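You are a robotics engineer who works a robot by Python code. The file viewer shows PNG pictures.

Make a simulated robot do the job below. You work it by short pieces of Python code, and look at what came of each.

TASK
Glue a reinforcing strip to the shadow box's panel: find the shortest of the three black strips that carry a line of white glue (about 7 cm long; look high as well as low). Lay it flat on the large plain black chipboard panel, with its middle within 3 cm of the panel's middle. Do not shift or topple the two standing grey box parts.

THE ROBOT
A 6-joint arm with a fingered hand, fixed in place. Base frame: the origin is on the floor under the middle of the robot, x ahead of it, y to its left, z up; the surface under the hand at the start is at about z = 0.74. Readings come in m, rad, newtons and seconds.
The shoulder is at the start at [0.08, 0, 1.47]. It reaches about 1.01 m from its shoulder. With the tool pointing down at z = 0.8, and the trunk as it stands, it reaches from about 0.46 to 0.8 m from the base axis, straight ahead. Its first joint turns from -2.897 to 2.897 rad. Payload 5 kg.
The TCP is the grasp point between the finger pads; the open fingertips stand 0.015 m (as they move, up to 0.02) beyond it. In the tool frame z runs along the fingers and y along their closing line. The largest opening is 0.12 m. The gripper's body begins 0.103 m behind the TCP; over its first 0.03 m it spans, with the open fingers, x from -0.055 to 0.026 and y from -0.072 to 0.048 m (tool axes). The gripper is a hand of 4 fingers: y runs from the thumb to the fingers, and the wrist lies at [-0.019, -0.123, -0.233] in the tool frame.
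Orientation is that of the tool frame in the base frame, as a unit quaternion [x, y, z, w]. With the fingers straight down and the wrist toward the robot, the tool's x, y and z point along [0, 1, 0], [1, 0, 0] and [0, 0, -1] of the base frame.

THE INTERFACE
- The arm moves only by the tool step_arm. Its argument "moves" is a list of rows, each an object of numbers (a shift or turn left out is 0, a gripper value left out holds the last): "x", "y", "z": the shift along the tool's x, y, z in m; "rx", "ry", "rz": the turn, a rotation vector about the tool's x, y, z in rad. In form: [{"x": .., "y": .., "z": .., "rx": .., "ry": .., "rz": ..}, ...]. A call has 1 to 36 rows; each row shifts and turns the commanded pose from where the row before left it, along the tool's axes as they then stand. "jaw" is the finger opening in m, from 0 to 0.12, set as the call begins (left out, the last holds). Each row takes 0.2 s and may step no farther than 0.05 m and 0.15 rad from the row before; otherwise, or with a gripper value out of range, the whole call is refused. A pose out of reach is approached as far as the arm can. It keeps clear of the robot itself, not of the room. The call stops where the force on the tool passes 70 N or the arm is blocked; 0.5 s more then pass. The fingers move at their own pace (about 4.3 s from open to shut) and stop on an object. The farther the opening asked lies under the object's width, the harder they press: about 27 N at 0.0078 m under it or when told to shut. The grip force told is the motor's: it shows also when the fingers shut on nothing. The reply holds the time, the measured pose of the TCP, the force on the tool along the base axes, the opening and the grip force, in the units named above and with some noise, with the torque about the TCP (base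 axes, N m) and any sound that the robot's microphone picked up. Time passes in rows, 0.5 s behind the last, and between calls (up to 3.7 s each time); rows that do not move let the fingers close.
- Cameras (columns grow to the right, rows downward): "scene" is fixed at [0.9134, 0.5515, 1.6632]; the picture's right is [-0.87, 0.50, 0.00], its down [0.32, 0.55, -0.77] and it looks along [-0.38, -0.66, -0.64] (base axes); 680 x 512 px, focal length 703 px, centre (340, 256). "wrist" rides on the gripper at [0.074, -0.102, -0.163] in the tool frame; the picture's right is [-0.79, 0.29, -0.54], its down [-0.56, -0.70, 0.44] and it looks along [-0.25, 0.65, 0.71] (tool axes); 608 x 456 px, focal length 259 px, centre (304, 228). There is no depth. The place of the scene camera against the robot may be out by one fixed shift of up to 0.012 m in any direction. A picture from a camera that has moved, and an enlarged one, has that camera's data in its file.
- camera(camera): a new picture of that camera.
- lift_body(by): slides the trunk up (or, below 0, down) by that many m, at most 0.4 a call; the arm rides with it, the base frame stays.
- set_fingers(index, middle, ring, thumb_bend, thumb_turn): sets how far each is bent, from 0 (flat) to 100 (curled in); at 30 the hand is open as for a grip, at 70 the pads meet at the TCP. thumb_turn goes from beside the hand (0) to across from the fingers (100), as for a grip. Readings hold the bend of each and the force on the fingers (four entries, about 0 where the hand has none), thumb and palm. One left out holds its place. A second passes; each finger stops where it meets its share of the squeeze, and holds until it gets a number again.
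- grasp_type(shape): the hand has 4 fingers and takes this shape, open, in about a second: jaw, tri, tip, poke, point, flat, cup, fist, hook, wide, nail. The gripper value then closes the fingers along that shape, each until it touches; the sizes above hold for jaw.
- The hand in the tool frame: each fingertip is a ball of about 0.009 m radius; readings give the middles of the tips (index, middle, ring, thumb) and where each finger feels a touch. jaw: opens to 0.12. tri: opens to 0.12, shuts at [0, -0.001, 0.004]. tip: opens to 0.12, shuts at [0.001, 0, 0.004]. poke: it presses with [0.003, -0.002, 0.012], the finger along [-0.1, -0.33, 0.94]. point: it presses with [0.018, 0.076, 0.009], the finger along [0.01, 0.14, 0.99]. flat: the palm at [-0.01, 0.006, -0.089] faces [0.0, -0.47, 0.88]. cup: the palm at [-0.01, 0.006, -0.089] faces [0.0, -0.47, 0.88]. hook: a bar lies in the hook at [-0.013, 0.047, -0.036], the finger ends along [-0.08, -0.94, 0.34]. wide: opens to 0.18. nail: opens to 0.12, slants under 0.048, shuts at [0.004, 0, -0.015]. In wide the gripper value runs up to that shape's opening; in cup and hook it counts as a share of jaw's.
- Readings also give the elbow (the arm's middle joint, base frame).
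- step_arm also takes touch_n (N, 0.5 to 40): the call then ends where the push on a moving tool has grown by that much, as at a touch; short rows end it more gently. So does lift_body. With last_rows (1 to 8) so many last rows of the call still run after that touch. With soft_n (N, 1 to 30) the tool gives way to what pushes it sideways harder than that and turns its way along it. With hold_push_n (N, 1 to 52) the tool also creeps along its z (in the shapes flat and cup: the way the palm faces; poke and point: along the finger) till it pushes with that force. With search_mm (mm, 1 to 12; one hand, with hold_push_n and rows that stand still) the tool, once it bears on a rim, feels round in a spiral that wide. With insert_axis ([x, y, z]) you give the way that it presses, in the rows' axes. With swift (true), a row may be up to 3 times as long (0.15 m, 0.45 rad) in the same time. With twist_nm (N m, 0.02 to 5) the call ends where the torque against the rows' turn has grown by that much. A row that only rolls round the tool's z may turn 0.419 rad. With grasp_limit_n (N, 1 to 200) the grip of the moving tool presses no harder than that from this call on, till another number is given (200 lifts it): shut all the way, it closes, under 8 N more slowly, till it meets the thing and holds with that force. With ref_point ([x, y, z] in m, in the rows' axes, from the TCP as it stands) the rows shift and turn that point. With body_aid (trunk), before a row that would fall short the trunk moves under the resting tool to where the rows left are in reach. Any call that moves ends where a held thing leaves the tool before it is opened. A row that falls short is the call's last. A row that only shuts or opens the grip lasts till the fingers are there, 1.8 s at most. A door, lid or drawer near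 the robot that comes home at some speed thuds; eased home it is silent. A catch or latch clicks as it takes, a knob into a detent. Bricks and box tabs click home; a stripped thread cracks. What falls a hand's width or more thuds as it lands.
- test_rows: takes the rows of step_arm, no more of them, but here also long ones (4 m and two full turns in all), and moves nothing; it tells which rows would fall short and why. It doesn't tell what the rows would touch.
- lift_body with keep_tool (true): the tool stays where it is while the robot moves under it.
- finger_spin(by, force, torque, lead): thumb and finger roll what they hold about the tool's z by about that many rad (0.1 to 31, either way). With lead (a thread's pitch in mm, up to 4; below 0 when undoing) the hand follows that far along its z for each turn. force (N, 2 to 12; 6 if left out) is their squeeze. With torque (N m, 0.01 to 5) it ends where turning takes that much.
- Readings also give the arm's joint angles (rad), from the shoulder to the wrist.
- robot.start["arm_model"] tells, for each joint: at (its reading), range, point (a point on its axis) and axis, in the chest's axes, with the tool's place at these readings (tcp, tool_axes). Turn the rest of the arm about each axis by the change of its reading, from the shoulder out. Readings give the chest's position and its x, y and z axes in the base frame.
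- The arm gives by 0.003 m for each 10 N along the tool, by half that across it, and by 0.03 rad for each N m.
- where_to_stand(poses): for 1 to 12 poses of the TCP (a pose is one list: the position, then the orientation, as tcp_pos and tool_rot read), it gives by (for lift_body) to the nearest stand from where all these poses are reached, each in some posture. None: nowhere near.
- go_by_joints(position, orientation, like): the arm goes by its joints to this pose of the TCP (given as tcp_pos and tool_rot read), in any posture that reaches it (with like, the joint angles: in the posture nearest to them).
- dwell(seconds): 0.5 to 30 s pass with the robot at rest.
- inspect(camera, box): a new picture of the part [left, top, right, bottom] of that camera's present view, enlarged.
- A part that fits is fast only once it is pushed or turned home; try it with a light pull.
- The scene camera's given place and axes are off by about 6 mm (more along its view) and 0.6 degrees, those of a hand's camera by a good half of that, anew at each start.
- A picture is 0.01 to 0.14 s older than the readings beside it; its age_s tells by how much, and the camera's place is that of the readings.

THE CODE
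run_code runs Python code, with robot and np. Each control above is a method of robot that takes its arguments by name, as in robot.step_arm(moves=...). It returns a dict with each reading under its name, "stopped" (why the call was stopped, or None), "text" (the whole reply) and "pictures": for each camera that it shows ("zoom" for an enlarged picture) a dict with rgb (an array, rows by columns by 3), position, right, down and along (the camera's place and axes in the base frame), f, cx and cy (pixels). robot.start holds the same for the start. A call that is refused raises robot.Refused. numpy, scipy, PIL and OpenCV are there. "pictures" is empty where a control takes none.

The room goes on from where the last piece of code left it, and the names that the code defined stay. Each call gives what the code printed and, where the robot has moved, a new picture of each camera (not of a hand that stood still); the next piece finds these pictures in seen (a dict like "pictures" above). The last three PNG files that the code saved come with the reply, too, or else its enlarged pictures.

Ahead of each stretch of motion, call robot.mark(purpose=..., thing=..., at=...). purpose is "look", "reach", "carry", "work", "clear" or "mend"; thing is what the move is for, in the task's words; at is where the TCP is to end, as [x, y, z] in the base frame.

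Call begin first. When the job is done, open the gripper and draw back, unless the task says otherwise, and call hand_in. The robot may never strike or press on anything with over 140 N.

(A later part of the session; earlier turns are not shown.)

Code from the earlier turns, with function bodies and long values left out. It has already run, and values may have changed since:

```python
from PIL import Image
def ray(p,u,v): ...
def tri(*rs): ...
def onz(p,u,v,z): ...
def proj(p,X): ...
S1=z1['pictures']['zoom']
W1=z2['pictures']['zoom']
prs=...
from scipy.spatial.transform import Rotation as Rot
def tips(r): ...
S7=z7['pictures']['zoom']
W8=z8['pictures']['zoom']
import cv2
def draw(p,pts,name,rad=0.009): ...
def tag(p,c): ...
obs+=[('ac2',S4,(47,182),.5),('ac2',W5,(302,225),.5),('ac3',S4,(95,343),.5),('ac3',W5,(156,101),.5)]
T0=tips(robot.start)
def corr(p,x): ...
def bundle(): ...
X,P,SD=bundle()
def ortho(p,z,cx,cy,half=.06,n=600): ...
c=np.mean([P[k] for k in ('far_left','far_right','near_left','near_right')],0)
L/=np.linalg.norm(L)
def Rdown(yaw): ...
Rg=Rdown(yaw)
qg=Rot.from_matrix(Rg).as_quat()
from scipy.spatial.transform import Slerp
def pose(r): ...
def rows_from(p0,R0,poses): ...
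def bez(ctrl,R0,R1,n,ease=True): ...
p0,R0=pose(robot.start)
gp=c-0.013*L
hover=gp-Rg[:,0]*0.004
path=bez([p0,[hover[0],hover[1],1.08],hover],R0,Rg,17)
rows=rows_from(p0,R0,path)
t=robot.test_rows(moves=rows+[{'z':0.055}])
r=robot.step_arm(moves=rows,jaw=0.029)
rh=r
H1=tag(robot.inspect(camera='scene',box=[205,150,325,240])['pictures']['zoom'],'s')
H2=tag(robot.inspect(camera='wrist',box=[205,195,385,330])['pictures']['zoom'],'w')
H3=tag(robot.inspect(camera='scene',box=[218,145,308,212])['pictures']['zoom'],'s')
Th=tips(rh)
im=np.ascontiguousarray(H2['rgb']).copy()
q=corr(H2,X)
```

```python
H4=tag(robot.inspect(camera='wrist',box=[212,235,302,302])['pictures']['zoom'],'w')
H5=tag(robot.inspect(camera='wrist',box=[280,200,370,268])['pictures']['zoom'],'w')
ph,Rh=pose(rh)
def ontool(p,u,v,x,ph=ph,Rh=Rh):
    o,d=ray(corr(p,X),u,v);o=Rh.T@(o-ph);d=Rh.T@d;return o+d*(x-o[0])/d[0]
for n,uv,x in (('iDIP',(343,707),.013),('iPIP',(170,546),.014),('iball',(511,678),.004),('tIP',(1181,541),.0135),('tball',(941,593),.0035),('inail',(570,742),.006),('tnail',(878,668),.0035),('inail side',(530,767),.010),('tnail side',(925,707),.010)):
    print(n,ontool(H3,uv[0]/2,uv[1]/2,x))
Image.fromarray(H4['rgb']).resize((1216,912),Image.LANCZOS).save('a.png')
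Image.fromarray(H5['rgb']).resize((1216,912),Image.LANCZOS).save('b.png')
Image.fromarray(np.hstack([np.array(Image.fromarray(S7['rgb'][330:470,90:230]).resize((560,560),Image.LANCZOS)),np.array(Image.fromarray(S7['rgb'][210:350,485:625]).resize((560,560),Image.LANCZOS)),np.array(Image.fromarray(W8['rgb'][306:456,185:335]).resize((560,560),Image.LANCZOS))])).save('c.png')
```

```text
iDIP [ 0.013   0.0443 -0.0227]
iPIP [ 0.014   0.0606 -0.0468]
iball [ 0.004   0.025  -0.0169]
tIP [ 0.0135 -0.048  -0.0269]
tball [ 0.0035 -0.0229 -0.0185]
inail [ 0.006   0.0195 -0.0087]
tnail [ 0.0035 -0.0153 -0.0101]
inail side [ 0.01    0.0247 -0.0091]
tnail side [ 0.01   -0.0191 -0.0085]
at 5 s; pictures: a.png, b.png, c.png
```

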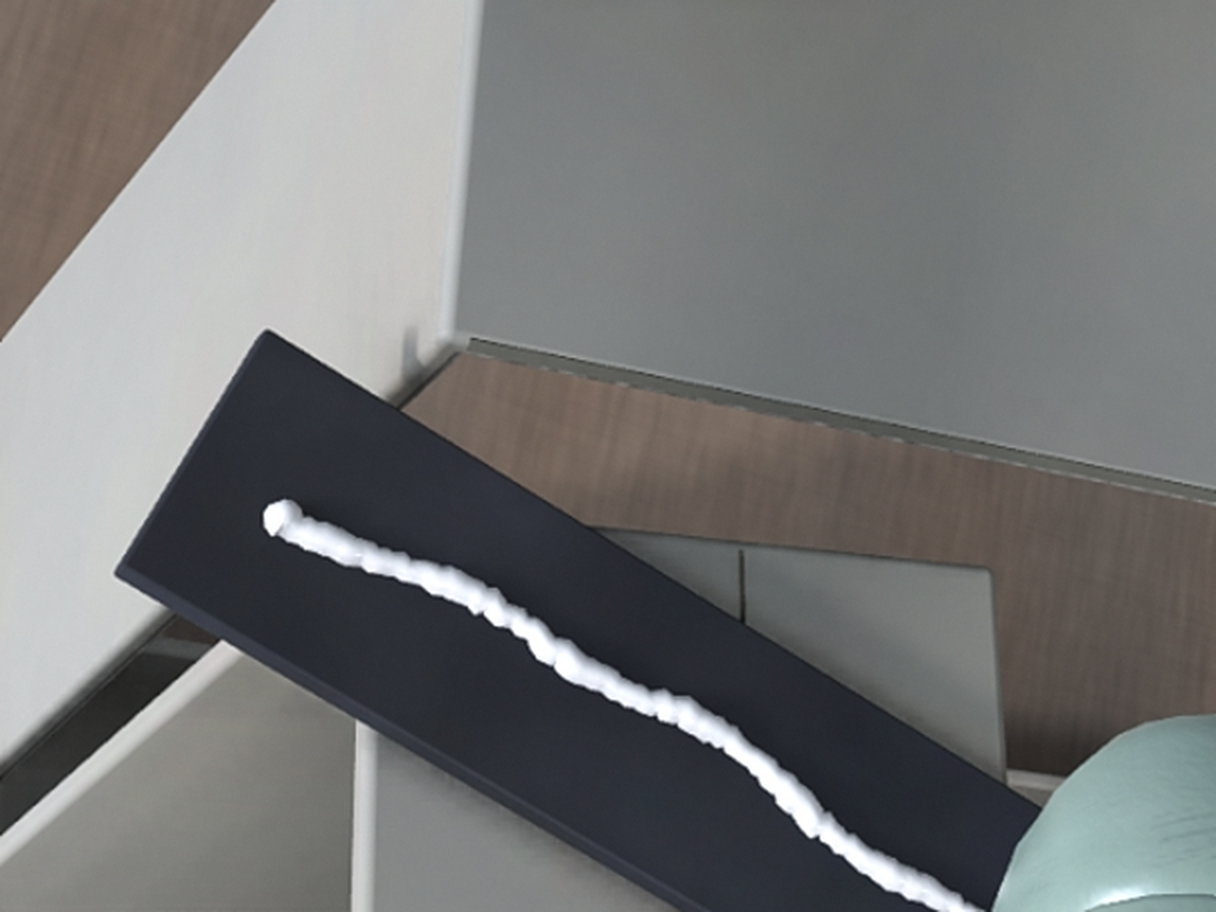

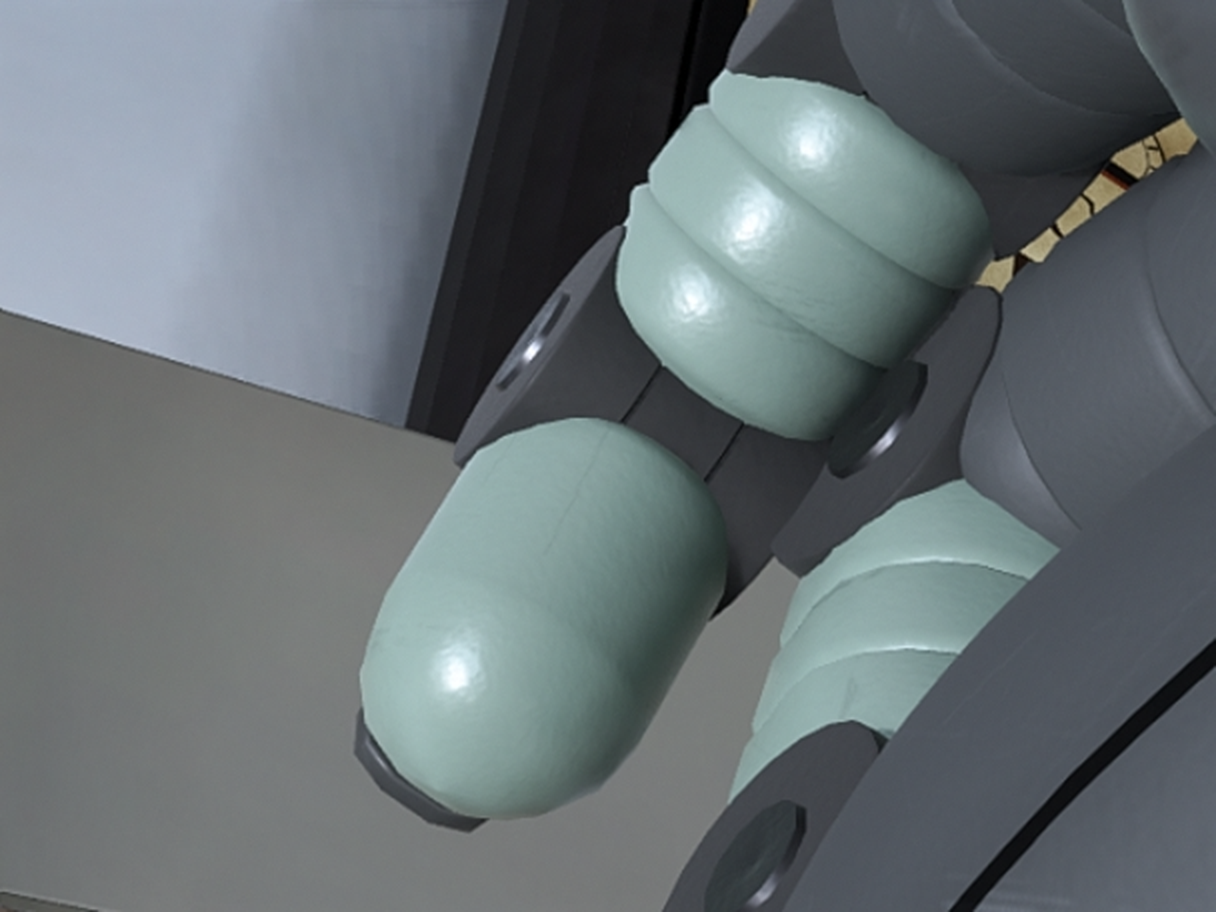

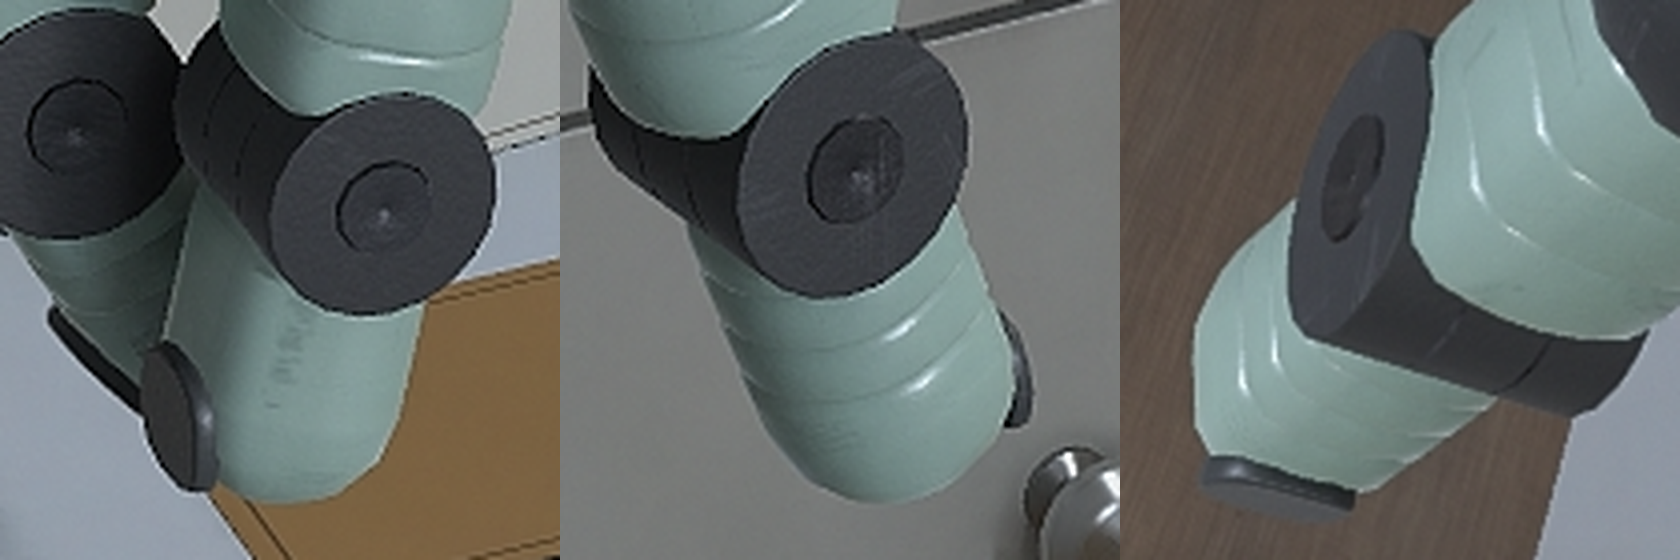

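```python
for p in (H2,H4,H5,seen['wrist']): print(p['position'],p['right'],p['along'],p['f'],p['cx'],p['cy'])
H6=tag(robot.inspect(camera='wrist',box=[40,180,260,345])['pictures']['zoom'],'w')
H7=tag(robot.inspect(camera='wrist',box=[50,60,230,195])['pictures']['zoom'],'w')
H8=tag(robot.inspect(camera='scene',box=[250,203,295,237])['pictures']['zoom'],'s')
rr=robot.camera(camera='wrist');print(rr['text'])
Image.fromarray(np.hstack([H6['rgb'],H7['rgb']])).save('a.png');Image.fromarray(H8['rgb']).save('b.png')
Image.fromarray(W1['rgb']).resize((1216,912),Image.LANCZOS).save('c.png')
```

```text
[ 0.4552 -0.2624  1.1653] [ 0.0902 -0.838   0.5381] [ 0.5721 -0.3986 -0.7168] 874.5 334.4 111.5
[ 0.4552 -0.2624  1.1653] [ 0.0902 -0.838   0.5381] [ 0.5721 -0.3986 -0.7168] 1748.9 621.5 -45.6
[ 0.4552 -0.2624  1.1653] [ 0.0902 -0.838   0.5381] [ 0.5721 -0.3986 -0.7168] 1736.1 163.2 187.8
[ 0.4552 -0.2624  1.1653] [ 0.0902 -0.838   0.5381] [ 0.5721 -0.3986 -0.7168] 258.9 304.0 228.0
taken
at 5 s; pictures: a.png, b.png, c.png
```

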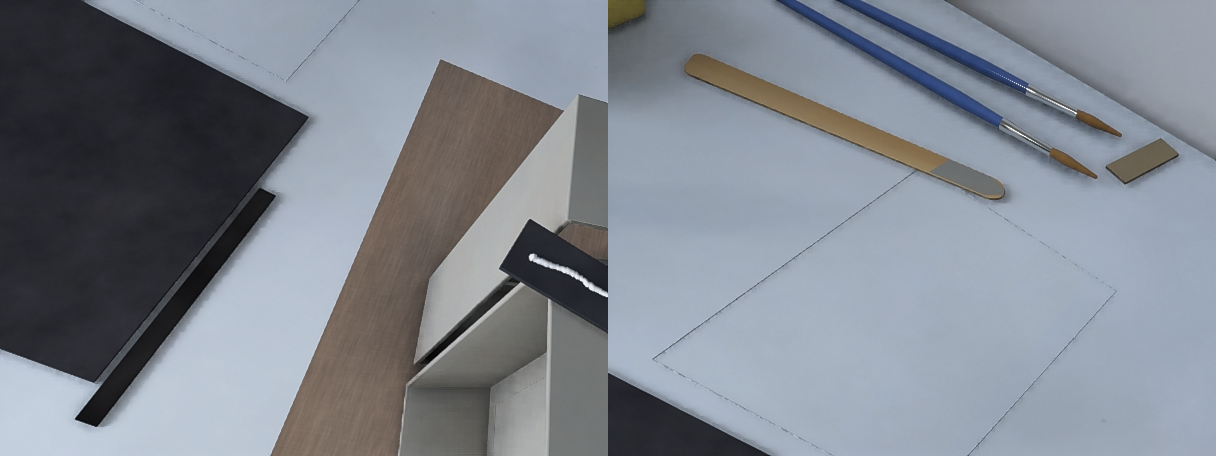

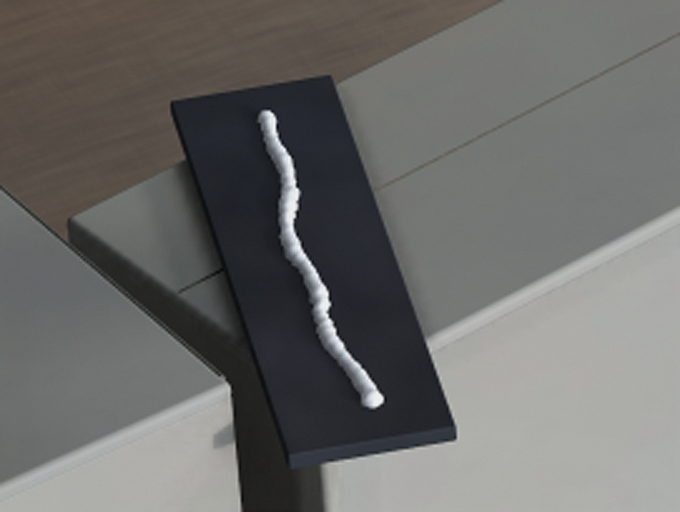

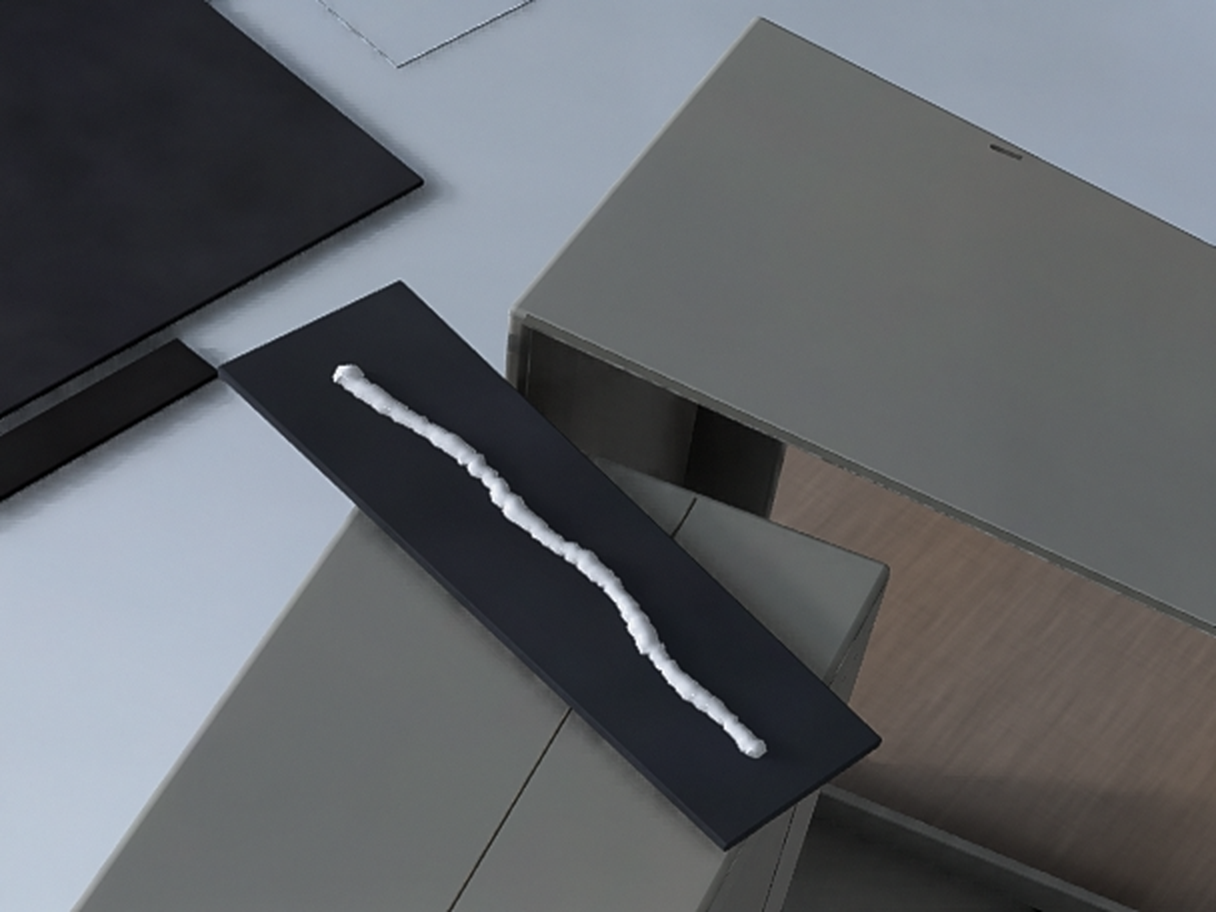

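```python
obs=[o for o in obs if o[0] not in prs]
def h(u,v): return (u/2,v/2)
obs+=[('far_left',H8,(170,101),.15),('far_left',W1,h(881,737),.2),
('far_right',H8,(331,75),.15),('far_right',W1,h(724,843),.2),
('near_right',H8,(456,426),.15),('near_right',W1,h(219,364),.2),('near_right',H4,h(120,562),.2),
('near_left',H8,(289,454),.15),('near_left',W1,h(400,280),.2),('near_left',H4,h(267,329),.2),
('tray_corner',H8,(66,219),.15),('tray_corner',W1,h(889,564),.2),('tray_corner',H4,h(993,568),.2),
('frame_c1',H8,(229,381),.2),('frame_c1',W1,h(513,309),.2),('frame_c1',H4,h(450,332),.3),
('frame_c2',S1,(105,372),.2),('frame_c2',W1,h(759,16),.2),('frame_c2',H2,(150,65),.3),
('glue1',H8,(267,119),.15),('glue1',W1,h(755,748),.2),
('glue2',H8,(372,399),.15),('glue2',W1,h(346,376),.2),('glue2',H4,h(282,518),.2),
('mark',S1,(42.5,309.5),.15),('mark',W1,h(1006,152),.2),('mark',H2,(242.5,96),.3),
('line',H8,(178,292),.2),('line',W1,h(696,498),.2),('line',H4,h(741,550),.2),
('p1',H6,(309,117),.4),('p4',H6,(96,381),.4),('ac2',H6,(287,81),.4),('p1',W1,h(423,180),.3),('ac2',W1,h(398,67),.3),
('ac',H7,(1116-608,291),.4),('ac3',H7,(653-608,359),.4),('t1',H7,(1124-608,182),.4),('t2',H7,(1106-608,165),.4),('t3',H7,(1161-608,138),.4),('t4',H7,(1179-608,154),.4),('b1',H7,(1097-608,177),.5),('b2',H7,(1121-608,135),.5)]
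known=[(T0[0],S7,(162,427),.7),(T0[3],S7,(565,303),.7),(T0[0],W8,(331,82),1.5),(T0[3],W8,(237,406),2.5),
(Th[0],H3,h(511,678),.4),(Th[3],H3,h(941,595),.4),(Th[1],H3,h(704,250),.4),(Th[0],H5,h(502,680),.7),(Th[3],H2,(323,363),1.0)]
X,P,SD=bundle()
for n in list(prs)+['mark','line','p1','p2','p4']: print(n,P[n],SD[n])
c=np.mean([P[k] for k in ('far_left','far_right','near_left','near_right')],0)
L=(P['near_left']+P['near_right']-P['far_left']-P['far_right'])/2;L[2]=0;print(np.linalg.norm(L));L/=np.linalg.norm(L);Wd=np.array([L[1],-L[0],0])
def lw(p): return np.array([(p-c)@L,(p-c)@Wd,p[2]])
print(c,np.degrees(np.arctan2(Wd[1],Wd[0])))
for n in prs: print(n,lw(P[n]))
print('frame edge',lw(onz(corr(H4,X),*h(1216,486),P['frame_c1'][2])),lw(onz(corr(W1,X),*h(1216,623),P['frame_c1'][2])),lw(onz(corr(H8,X),0,186,P['frame_c1'][2])))
print('tips',lw(Th[0]),lw(Th[3]))
for Xk,p,uv,s in known: print(proj(corr(p,X),Xk)-uv)
for n,uv,x in (('iDIP',(343,707),.013),('iPIP',(170,546),.014),('iball',(511,678),.004),('tIP',(1181,541),.0135),('tball',(941,593),.0035),('inail',(570,742),.006),('tnail',(878,668),.0035),('inail side',(530,767),.010),('tnail side',(925,707),.010)):
    print(n,ontool(H3,uv[0]/2,uv[1]/2,x))
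for n,a,b in (('DIP',(343,707),(533,341)),('ball',(511,678),(502,680)),('nail corner',(566,755),(355,755))):
    x,e=tri(ray(corr(H3,X),*h(*a)),ray(corr(H5,X),*h(*b)));print(n,Rh.T@(x-ph),e)
```

```text
cost 17.848188111214174 max 1.6276107613694013 178 cams [-0.0031 -0.0048 -0.0127  0.005  -0.0002  0.0048 -0.0008 -0.0002 -0.0024
  0.0008  0.0014  0.0054  0.7396] [0.0036 0.0019 0.0033 0.0016 0.0031 0.0015 0.0005 0.0008 0.0008 0.0025
 0.0019 0.0013 0.0016]
far_left [ 0.5396 -0.376   0.9569] [0.0004 0.0006 0.0007]
far_right [ 0.5213 -0.3712  0.9569] [0.0004 0.0006 0.0007]
near_right [ 0.5388 -0.3037  0.957 ] [0.0004 0.0006 0.0007]
near_left [ 0.5569 -0.3085  0.957 ] [0.0004 0.0006 0.0007]
tray_corner [ 0.5585 -0.3641  0.9546] [0.0004 0.0006 0.0007]
frame_c1 [ 0.5589 -0.3194  0.9608] [0.0004 0.0006 0.0007]
frame_c2 [ 0.607  -0.3126  0.9607] [0.0005 0.0006 0.0007]
glue1 [ 0.5316 -0.3671  0.9569] [0.0004 0.0006 0.0007]
glue2 [ 0.5446 -0.3125  0.9573] [0.0004 0.0006 0.0007]
mark [ 0.6099 -0.3429  0.9607] [0.0004 0.0006 0.0007]
line [ 0.5535 -0.3446  0.9549] [0.0004 0.0006 0.0007]
p1 [ 0.6785 -0.2183  0.7418] [0.0009 0.0008 0.0016]
p2 [ 0.7134 -0.0112  0.7423] [0.0011 0.001  0.0018]
p4 [ 0.5215 -0.1924  0.7421] [0.0007 0.0009 0.0017]
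0.06971074508097373
[ 0.5392 -0.3398  0.957 ] -14.46534260576274
far_left [-0.0349  0.0095  0.9569]
far_right [-0.0348 -0.0095  0.9569]
near_right [ 0.035  -0.0093  0.957 ]
near_left [0.0348 0.0093 0.957 ]
tray_corner [-0.0187  0.0248  0.9546]
frame_c1 [0.0247 0.014  0.9608]
frame_c2 [0.0433 0.0589 0.9607]
glue1 [-0.0283 -0.0005  0.9569]
glue2 [ 0.0278 -0.0016  0.9573]
frame edge [-0.0303  0.0371  0.9608] [-0.0472  0.0441  0.9608] [-0.0185  0.0319  0.9608]
tips [-0.0131  0.024   1.0159] [-0.0141 -0.0236  1.0178]
[1.3538 1.9175]
[-4.082  -0.4122]
[0.4448 1.1433]
[ 3.7134 -8.2465]
[4.5103 1.3019]
[ 0.0948 -0.0763]
[ 3.9806 -2.887 ]
[-3.2215 -4.4166]
[1.4072 1.1776]
iDIP [ 0.013   0.0446 -0.0211]
iPIP [ 0.014   0.061  -0.0457]
iball [ 0.004   0.0249 -0.0152]
tIP [ 0.0135 -0.049  -0.025 ]
tball [ 0.0035 -0.0236 -0.0167]
inail [ 0.006   0.0194 -0.007 ]
tnail [ 0.0035 -0.0159 -0.0082]
inail side [ 0.01    0.0246 -0.0073]
tnail side [ 0.01   -0.0197 -0.0065]
DIP [ 0.0107  0.0442 -0.0194] [np.float64(0.00023169189077699057), np.float64(0.00023169189077688524)]
ball [ 0.003   0.0246 -0.0142] [np.float64(0.00033537884535284355), np.float64(0.00033537884535275004)]
nail corner [ 0.0069  0.02   -0.0058] [np.float64(0.00017487233195367713), np.float64(0.00017487233195348124)]
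at 5 s; pictures: none, as the robot has not moved
```

```python
for zt in (-0.004,-0.0055):
  print(zt)
  for uv in ((358,710),(354,755),(392,802),(430,824),(468,832),(487,820)):
    o,d=ray(corr(H5,X),*h(*uv));o=Rh.T@(o-ph);d=Rh.T@d;print(uv,o+d*(zt-o[2])/d[2])
  for uv in ((570,742),(565,757),(545,766),(520,768),(492,763),(878,668),(890,695),(915,706),(945,706),(970,697),(977,686)):
    o,d=ray(corr(H3,X),*h(*uv));o=Rh.T@(o-ph);d=Rh.T@d;print('  s',uv,o+d*(zt-o[2])/d[2])
ims=[]
for i in range(6):
    ims.append(robot.inspect(camera='scene',box=[232,150,300,201])['pictures']['zoom']['rgb'].astype(float))
m=np.mean(ims,0);m=(255*(m/255)**.7).astype('uint8')
Image.fromarray(m).resize((1360,1024),Image.LANCZOS).save('a.png')
```

```text
-0.004
(358, 710) [ 0.0071  0.0242 -0.004 ]
(354, 755) [ 0.0064  0.0211 -0.004 ]
(392, 802) [ 0.0029  0.0198 -0.004 ]
(430, 824) [ 0.     0.02  -0.004]
(468, 832) [-0.0026  0.0211 -0.004 ]
(487, 820) [-0.0036  0.0227 -0.004 ]
  s (570, 742) [ 0.0017  0.0188 -0.004 ]
  s (565, 757) [ 0.0044  0.0199 -0.004 ]
  s (545, 766) [ 0.0055  0.0224 -0.004 ]
  s (520, 768) [ 0.0051  0.0251 -0.004 ]
  s (492, 763) [ 0.0032  0.0279 -0.004 ]
  s (878, 668) [-0.0027 -0.017  -0.004 ]
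  s (890, 695) [ 0.0029 -0.0171 -0.004 ]
  s (915, 706) [ 0.0059 -0.0193 -0.004 ]
  s (945, 706) [ 0.0068 -0.0226 -0.004 ]
  s (970, 697) [ 0.0059 -0.0256 -0.004 ]
  s (977, 686) [ 0.004  -0.0268 -0.004 ]
-0.0055
(358, 710) [ 0.0077  0.023  -0.0055]
(354, 755) [ 0.007   0.02   -0.0055]
(392, 802) [ 0.0036  0.0186 -0.0055]
(430, 824) [ 0.0007  0.0188 -0.0055]
(468, 832) [-0.0019  0.0199 -0.0055]
(487, 820) [-0.0028  0.0215 -0.0055]
  s (570, 742) [ 0.0039  0.0191 -0.0055]
  s (565, 757) [ 0.0066  0.0202 -0.0055]
  s (545, 766) [ 0.0077  0.0227 -0.0055]
  s (520, 768) [ 0.0073  0.0254 -0.0055]
  s (492, 763) [ 0.0054  0.0282 -0.0055]
  s (878, 668) [-0.0005 -0.0166 -0.0055]
  s (890, 695) [ 0.0051 -0.0168 -0.0055]
  s (915, 706) [ 0.008  -0.019  -0.0055]
  s (945, 706) [ 0.009  -0.0222 -0.0055]
  s (970, 697) [ 0.0081 -0.0252 -0.0055]
  s (977, 686) [ 0.0062 -0.0264 -0.0055]
at 5 s; pictures: a.png
```

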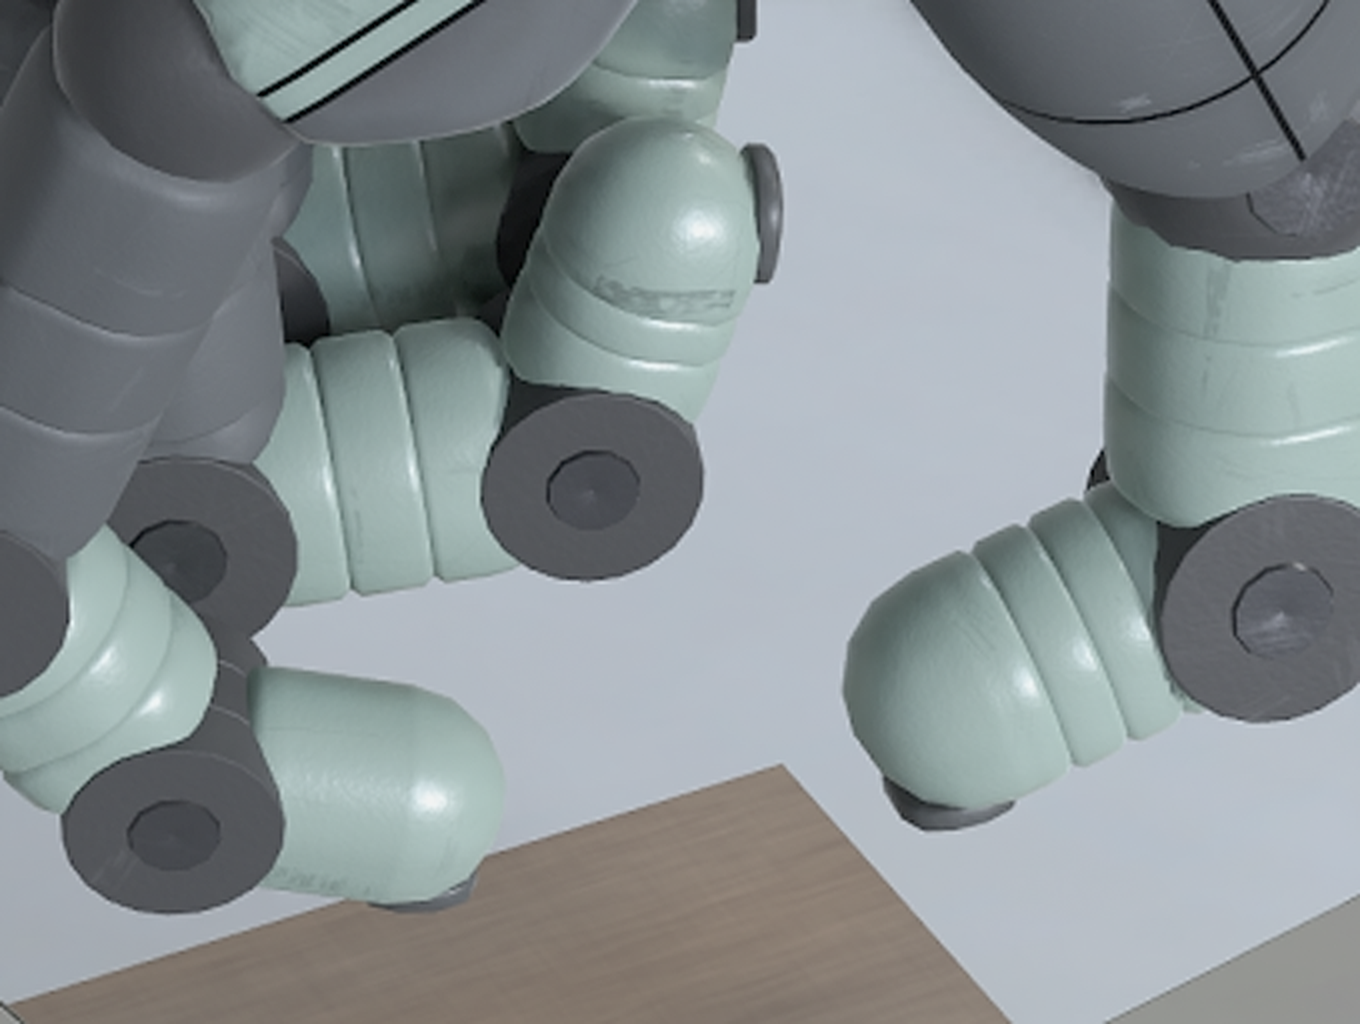

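```python
yaw=np.arctan2(Wd[1],Wd[0]);Rg=Rdown(yaw)@Rot.from_rotvec([-np.radians(3),0,0]).as_matrix()
ZT=0.9548
nail_mid=np.array([0.003,0,-0.0054])
g=c-0.023*L-0.0024*Wd;g[2]=ZT
pg=g-Rg@nail_mid
pre=pg+[0,0,0.0055]
robot.mark(purpose='reach',thing='shortest black strip with a line of white glue',at=[float(v) for v in pg])
path=bez([ph,[pre[0],pre[1],.985],[pre[0],pre[1],.97],pre],Rh,Rg,9)
r=robot.step_arm(moves=rows_from(ph,Rh,path),jaw=0.020);print(r['text']);r2=r
print(pre,Rot.from_matrix(Rg).as_quat(),[lw(t) for t in tips(r)])
def avg(cam,box,n=3):
    ps=[robot.inspect(camera=cam,box=box)['pictures']['zoom'] for i in range(n)]
    p=ps[-1];p['rgb']=np.mean([q['rgb'].astype(float) for q in ps],0).astype('uint8');return tag(p,cam[0])
def show(p,name,g=.7):
    m=(255*(p['rgb']/255.)**g).astype('uint8');Image.fromarray(m).resize((m.shape[1]*2,m.shape[0]*2),Image.LANCZOS).save(name)
A1=avg('scene',[236,188,300,236],1);A2=avg('wrist',[240,220,380,325],1)
show(A1,'a.png');show(A2,'b.png');print(A2['position'],A2['along'])
```

```text
t: 6.7
tcp_pos: [0.5298, -0.3667, 0.9554]
tool_rot: [0.792, 0.61, 0.016, 0.022]
ft_force: [0.9, -0.1, 0.5]
torque: [0.04, -0.01, 0.02]
opening: 0.0201
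grasp_force: 0.0
shape: nail
bend: [72.0, 93.0, 95.0, 48.0, 100.0]
finger forces: [0.0, 0.1, 0.0, 0.0, 0.0, 0.0]
fingertips: [[0.0045, 0.019, -0.0148], [-0.0108, -0.0035, -0.0568], [-0.033, -0.0081, -0.065], [0.0023, -0.0203, -0.0164]]
joint angles: [0.84, 0.26, 0.0, 1.705, 0.368, -1.365, -0.545]
elbow: [0.1745, -0.1069, 1.0872]
joints allow a turn about the tool's z of: [2.269, -2.443]
trunk travel left (down, up): [-0.749, 0.091]
chest position: [0.0003, 0.0004, 1.4699]
chest axes: [[1.0, 0.0, 0.0], [0.0, 1.0, 0.0002], [0.0, -0.0002, 1.0]]
[ 0.5306 -0.3645  0.9549] [0.7902 0.6122 0.016  0.0207] [array([-0.0239,  0.0158,  0.9712]), array([-0.039 , -0.009 ,  1.0119]), array([-0.0612, -0.0142,  1.0199]), array([-0.0259, -0.0235,  0.9707])]
[ 0.4422 -0.2683  1.1122] [ 0.6026 -0.4207 -0.6781]
at 7 s; pictures: scene, wrist, a.png, b.png
```

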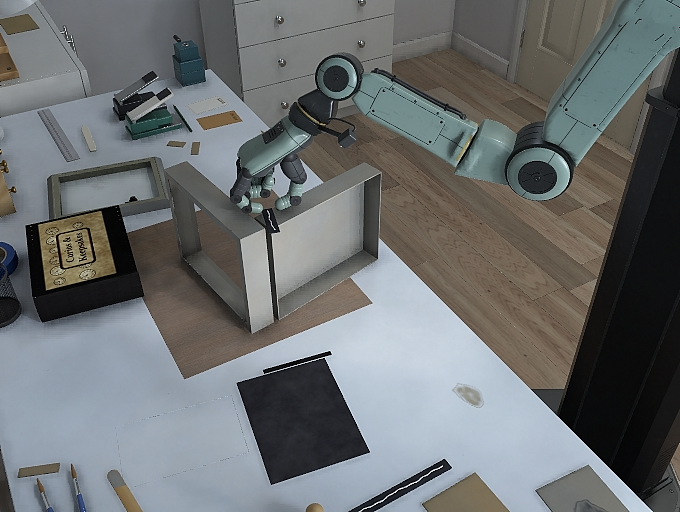

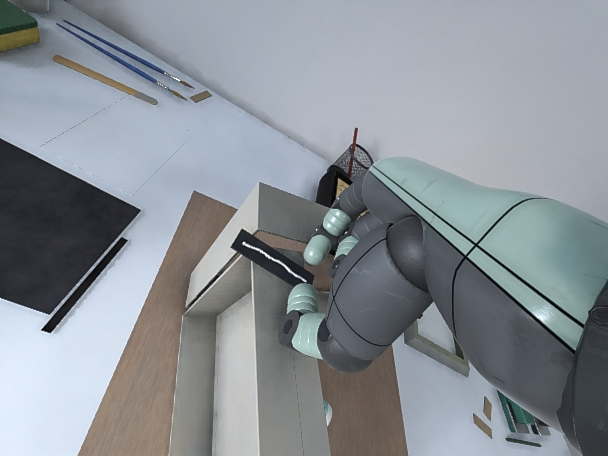

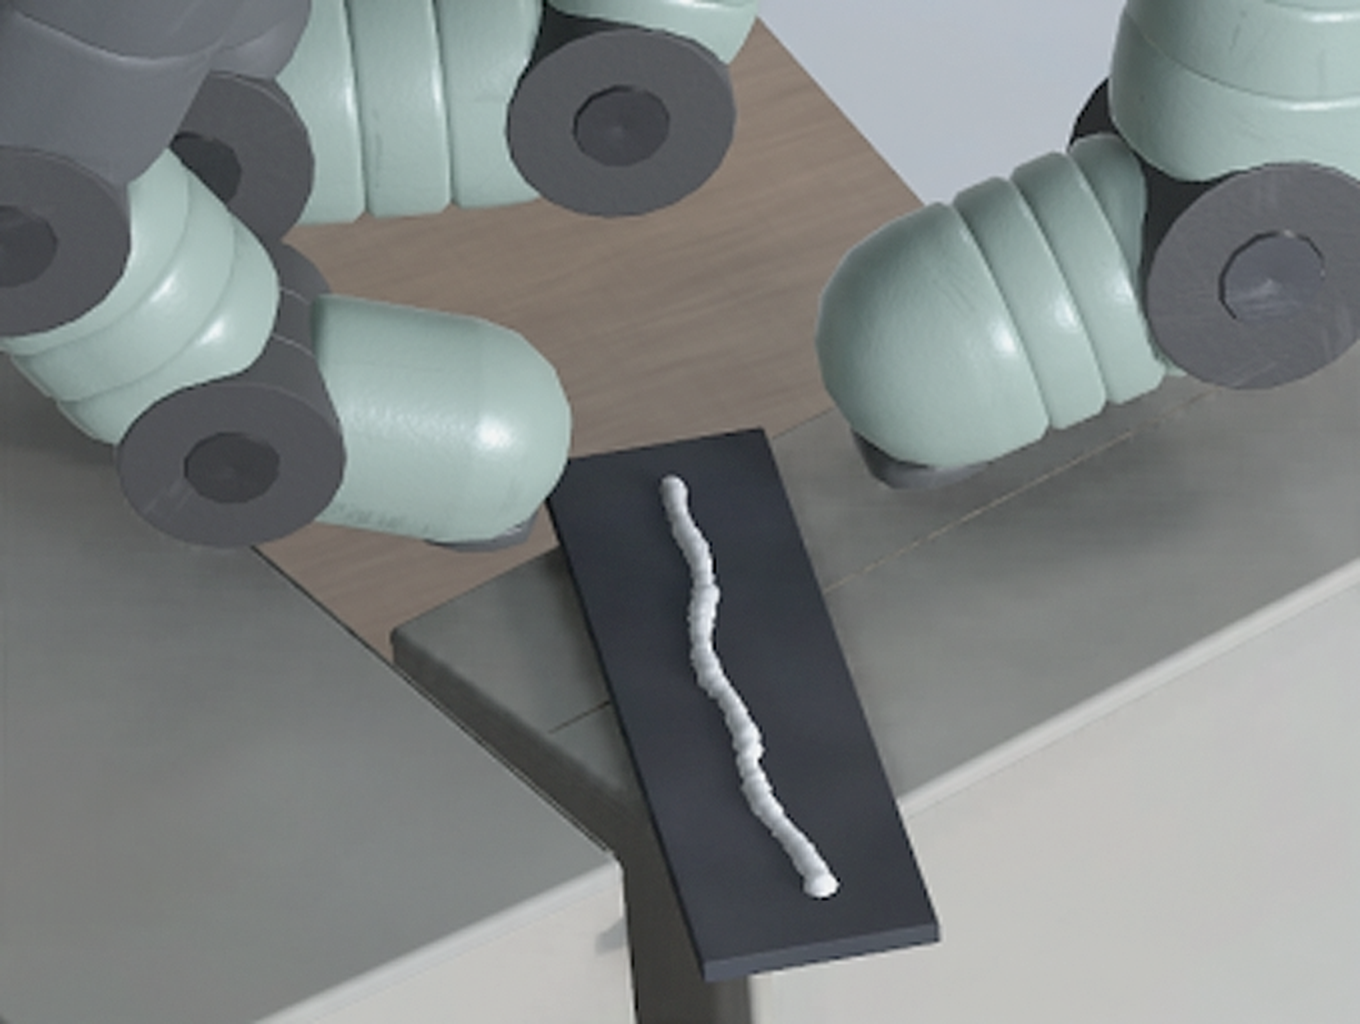

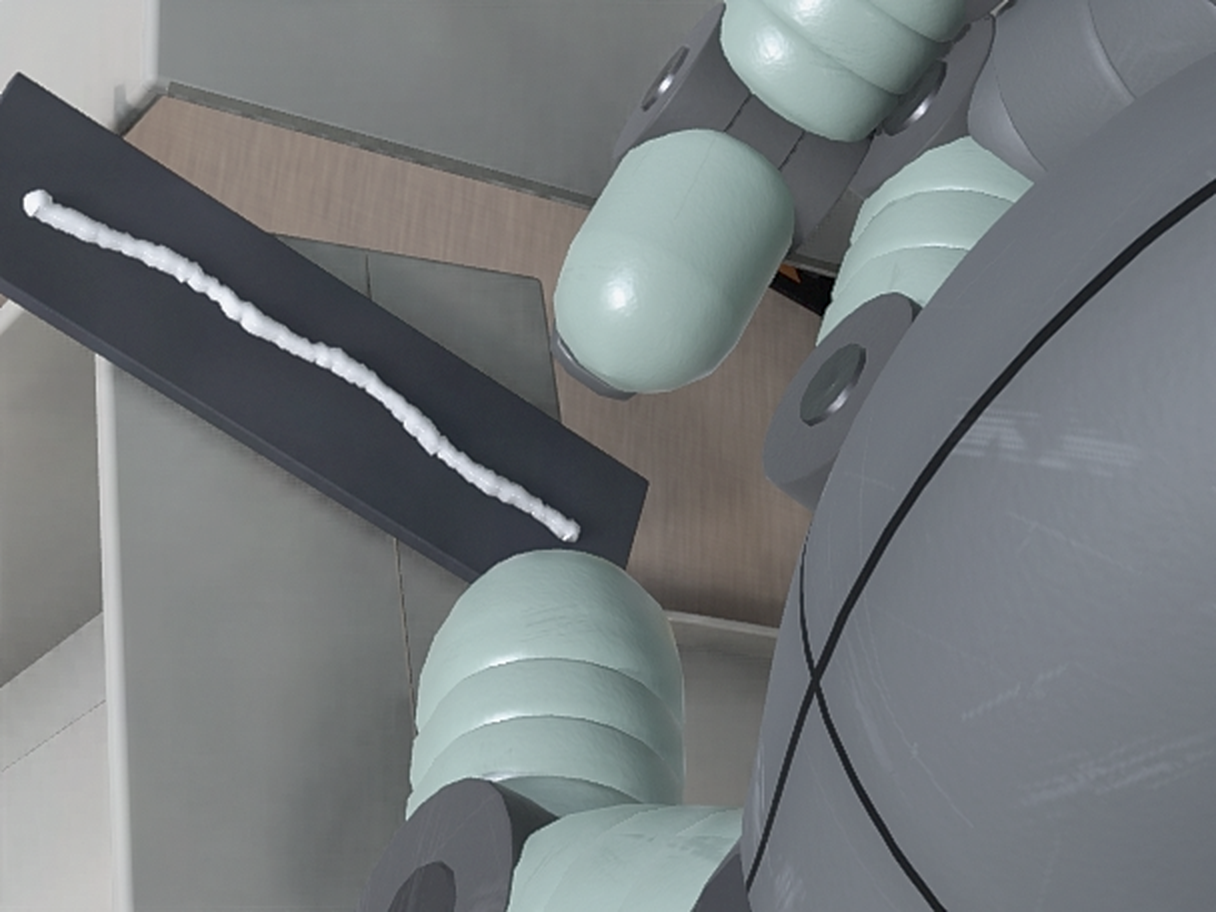

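```python
a1,a2=corr(A1,X),corr(A2,X)
for n,a,b in (('tray_corner',(390,629),(542,279)),('glue1',(673,488),(568,530)),('line',(551,733),(367,255)),('near_left',(704,964),(18,72)),('DIP',(231,467),(664,79)),('ball',(456,426),(649,300)),('nail corner',(524,535),(554,357)),('tball',(940,338),(548,680))):
    x,e=tri(ray(a1,*h(*a)),ray(a2,*h(*b)));print(n,lw(x),np.array(e),lw(P[n]) if n in P else '')
for z in (.9595,.961):
    print(z)
    for uv in ((531,520),(525,537),(500,549),(470,552),(430,544),(851,432),(868,472),(890,485),(925,488),(965,478),(987,465)):
        print(uv,lw(onz(a1,*h(*uv),z)))
    for uv in ((554,357),(580,383),(603,395),(626,399)): print(' w',uv,lw(onz(a2,*h(*uv),z)))
print(lw(onz(a2,*h(648,482),.957)))
print(robot.test_rows(moves=[{'z':0}])['text'],tips(r2))
```

```text
tray_corner [-0.0208  0.0245  0.9532] [0.0001 0.0001] [-0.0187  0.0248  0.9546]
glue1 [-0.0301 -0.0009  0.9557] [0.0001 0.0001] [-0.0283 -0.0005  0.9569]
line [-0.003   0.0147  0.9535] [0.0002 0.0002] [-0.0011  0.0151  0.9549]
near_left [0.0331 0.0091 0.9555] [0. 0.] [0.0348 0.0093 0.957 ]
DIP [-0.0175  0.0362  0.9738] [0.0001 0.0001] 
ball [-0.0254  0.0168  0.9684] [0.0002 0.0002] 
nail corner [-0.0222  0.0126  0.959 ] [0.0001 0.0001] 
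tball [-0.026  -0.0233  0.9689] [0.0002 0.0002] 
0.9595
(531, 520) [-0.0236  0.0118  0.9595]
(525, 537) [-0.0214  0.0127  0.9595]
(500, 549) [-0.0203  0.015   0.9595]
(470, 552) [-0.0206  0.0174  0.9595]
(430, 544) [-0.0226  0.0203  0.9595]
(851, 432) [-0.0284 -0.0157  0.9595]
(868, 472) [-0.0225 -0.0159  0.9595]
(890, 485) [-0.0203 -0.0173  0.9595]
(925, 488) [-0.0191 -0.0199  0.9595]
(965, 478) [-0.0195 -0.0234  0.9595]
(987, 465) [-0.0208 -0.0255  0.9595]
 w (554, 357) [-0.0219  0.012   0.9595]
 w (580, 383) [-0.0252  0.0112  0.9595]
 w (603, 395) [-0.0278  0.0115  0.9595]
 w (626, 399) [-0.0302  0.0126  0.9595]
0.961
(531, 520) [-0.0215  0.0121  0.961 ]
(525, 537) [-0.0193  0.013   0.961 ]
(500, 549) [-0.0183  0.0152  0.961 ]
(470, 552) [-0.0185  0.0176  0.961 ]
(430, 544) [-0.0205  0.0206  0.961 ]
(851, 432) [-0.0263 -0.0154  0.961 ]
(868, 472) [-0.0205 -0.0156  0.961 ]
(890, 485) [-0.0182 -0.0169  0.961 ]
(925, 488) [-0.017  -0.0196  0.961 ]
(965, 478) [-0.0175 -0.023   0.961 ]
(987, 465) [-0.0188 -0.0251  0.961 ]
 w (554, 357) [-0.0212  0.0108  0.961 ]
 w (580, 383) [-0.0245  0.0099  0.961 ]
 w (603, 395) [-0.0271  0.0102  0.961 ]
 w (626, 399) [-0.0295  0.0113  0.961 ]
[-0.0361  0.0077  0.957 ]
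every row is in reach
fingertips at the last pose, as now bent (base frame): [[0.549, -0.366, 0.97], [0.521, -0.374, 1.011], [0.511, -0.395, 1.02], [0.511, -0.358, 0.971]] [[ 0.5485 -0.367   0.9712]
 [ 0.5207 -0.3754  1.0119]
 [ 0.5102 -0.3955  1.0199]
 [ 0.5099 -0.3591  0.9707]]
at 7 s; pictures: scene, wrist
```

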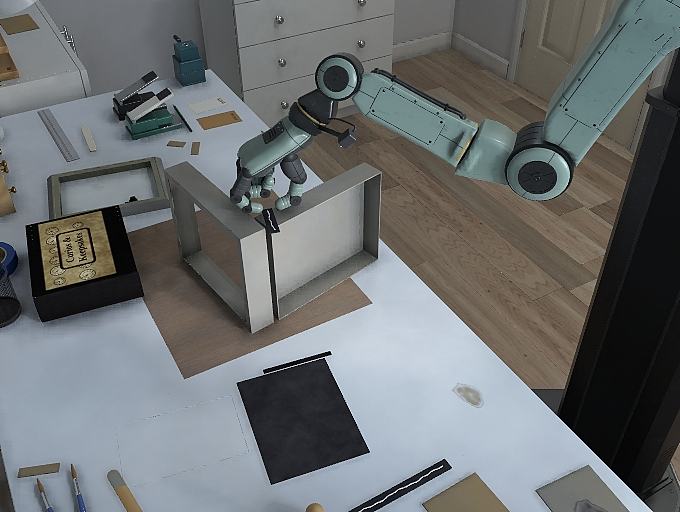

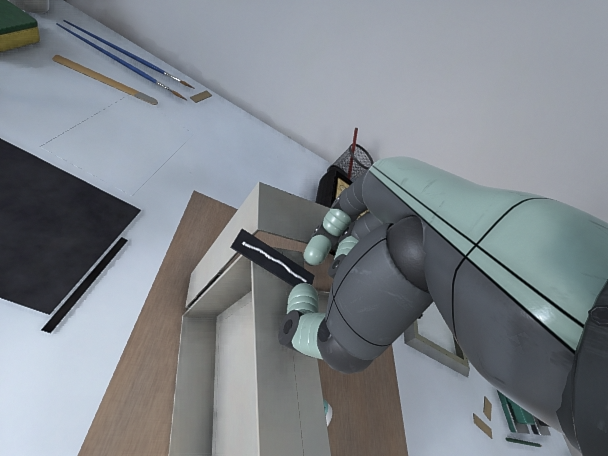

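```python
Rc=Rg.copy()
def brow(d,R=None):
    v=(Rc if R is None else R).T@np.array(d,float);return dict(x=float(v[0]),y=float(v[1]),z=float(v[2]))
Z=np.array([0,0,1.])
rows=[brow(-.002*Z-.0004*Wd),brow(-.0017*Z-.0004*Wd),brow(-.0007*Z-.0007*Wd)]
r=robot.step_arm(moves=rows,touch_n=1.5);print(r['text']);r3=r
print([lw(t) for t in tips(r)])
A1=avg('scene',[236,188,300,236],1);A2=avg('wrist',[240,220,380,325],1)
show(A1,'a.png');show(A2,'b.png');print(A2['position'],A2['along'])
```

```text
t: 7.5
tcp_pos: [0.53, -0.3649, 0.9511]
tool_rot: [0.792, 0.61, 0.016, 0.022]
ft_force: [0.1, -0.6, 0.6]
torque: [-0.01, -0.03, 0.04]
opening: 0.0201
grasp_force: 0.0
shape: nail
bend: [72.0, 93.0, 95.0, 48.0, 100.0]
finger forces: [0.0, 0.0, 0.0, 0.1, 0.0, 0.0]
fingertips: [[0.0045, 0.019, -0.0148], [-0.0108, -0.0035, -0.0568], [-0.033, -0.0081, -0.065], [0.0023, -0.0203, -0.0164]]
joint angles: [0.84, 0.253, 0.0, 1.702, 0.368, -1.356, -0.548]
elbow: [0.1705, -0.1045, 1.0831]
joints allow a turn about the tool's z of: [2.269, -2.443]
trunk travel left (down, up): [-0.749, 0.091]
chest position: [0.0002, 0.0006, 1.4699]
chest axes: [[1.0, 0.0, 0.0], [0.0, 1.0, 0.0001], [0.0, -0.0001, 1.0]]
[array([-0.0221,  0.0156,  0.9669]), array([-0.0372, -0.0093,  1.0076]), array([-0.0594, -0.0144,  1.0156]), array([-0.0241, -0.0238,  0.9664])]
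[ 0.441  -0.2657  1.1083] [ 0.6032 -0.4208 -0.6775]
at 8 s; pictures: scene, wrist, a.png, b.png
```

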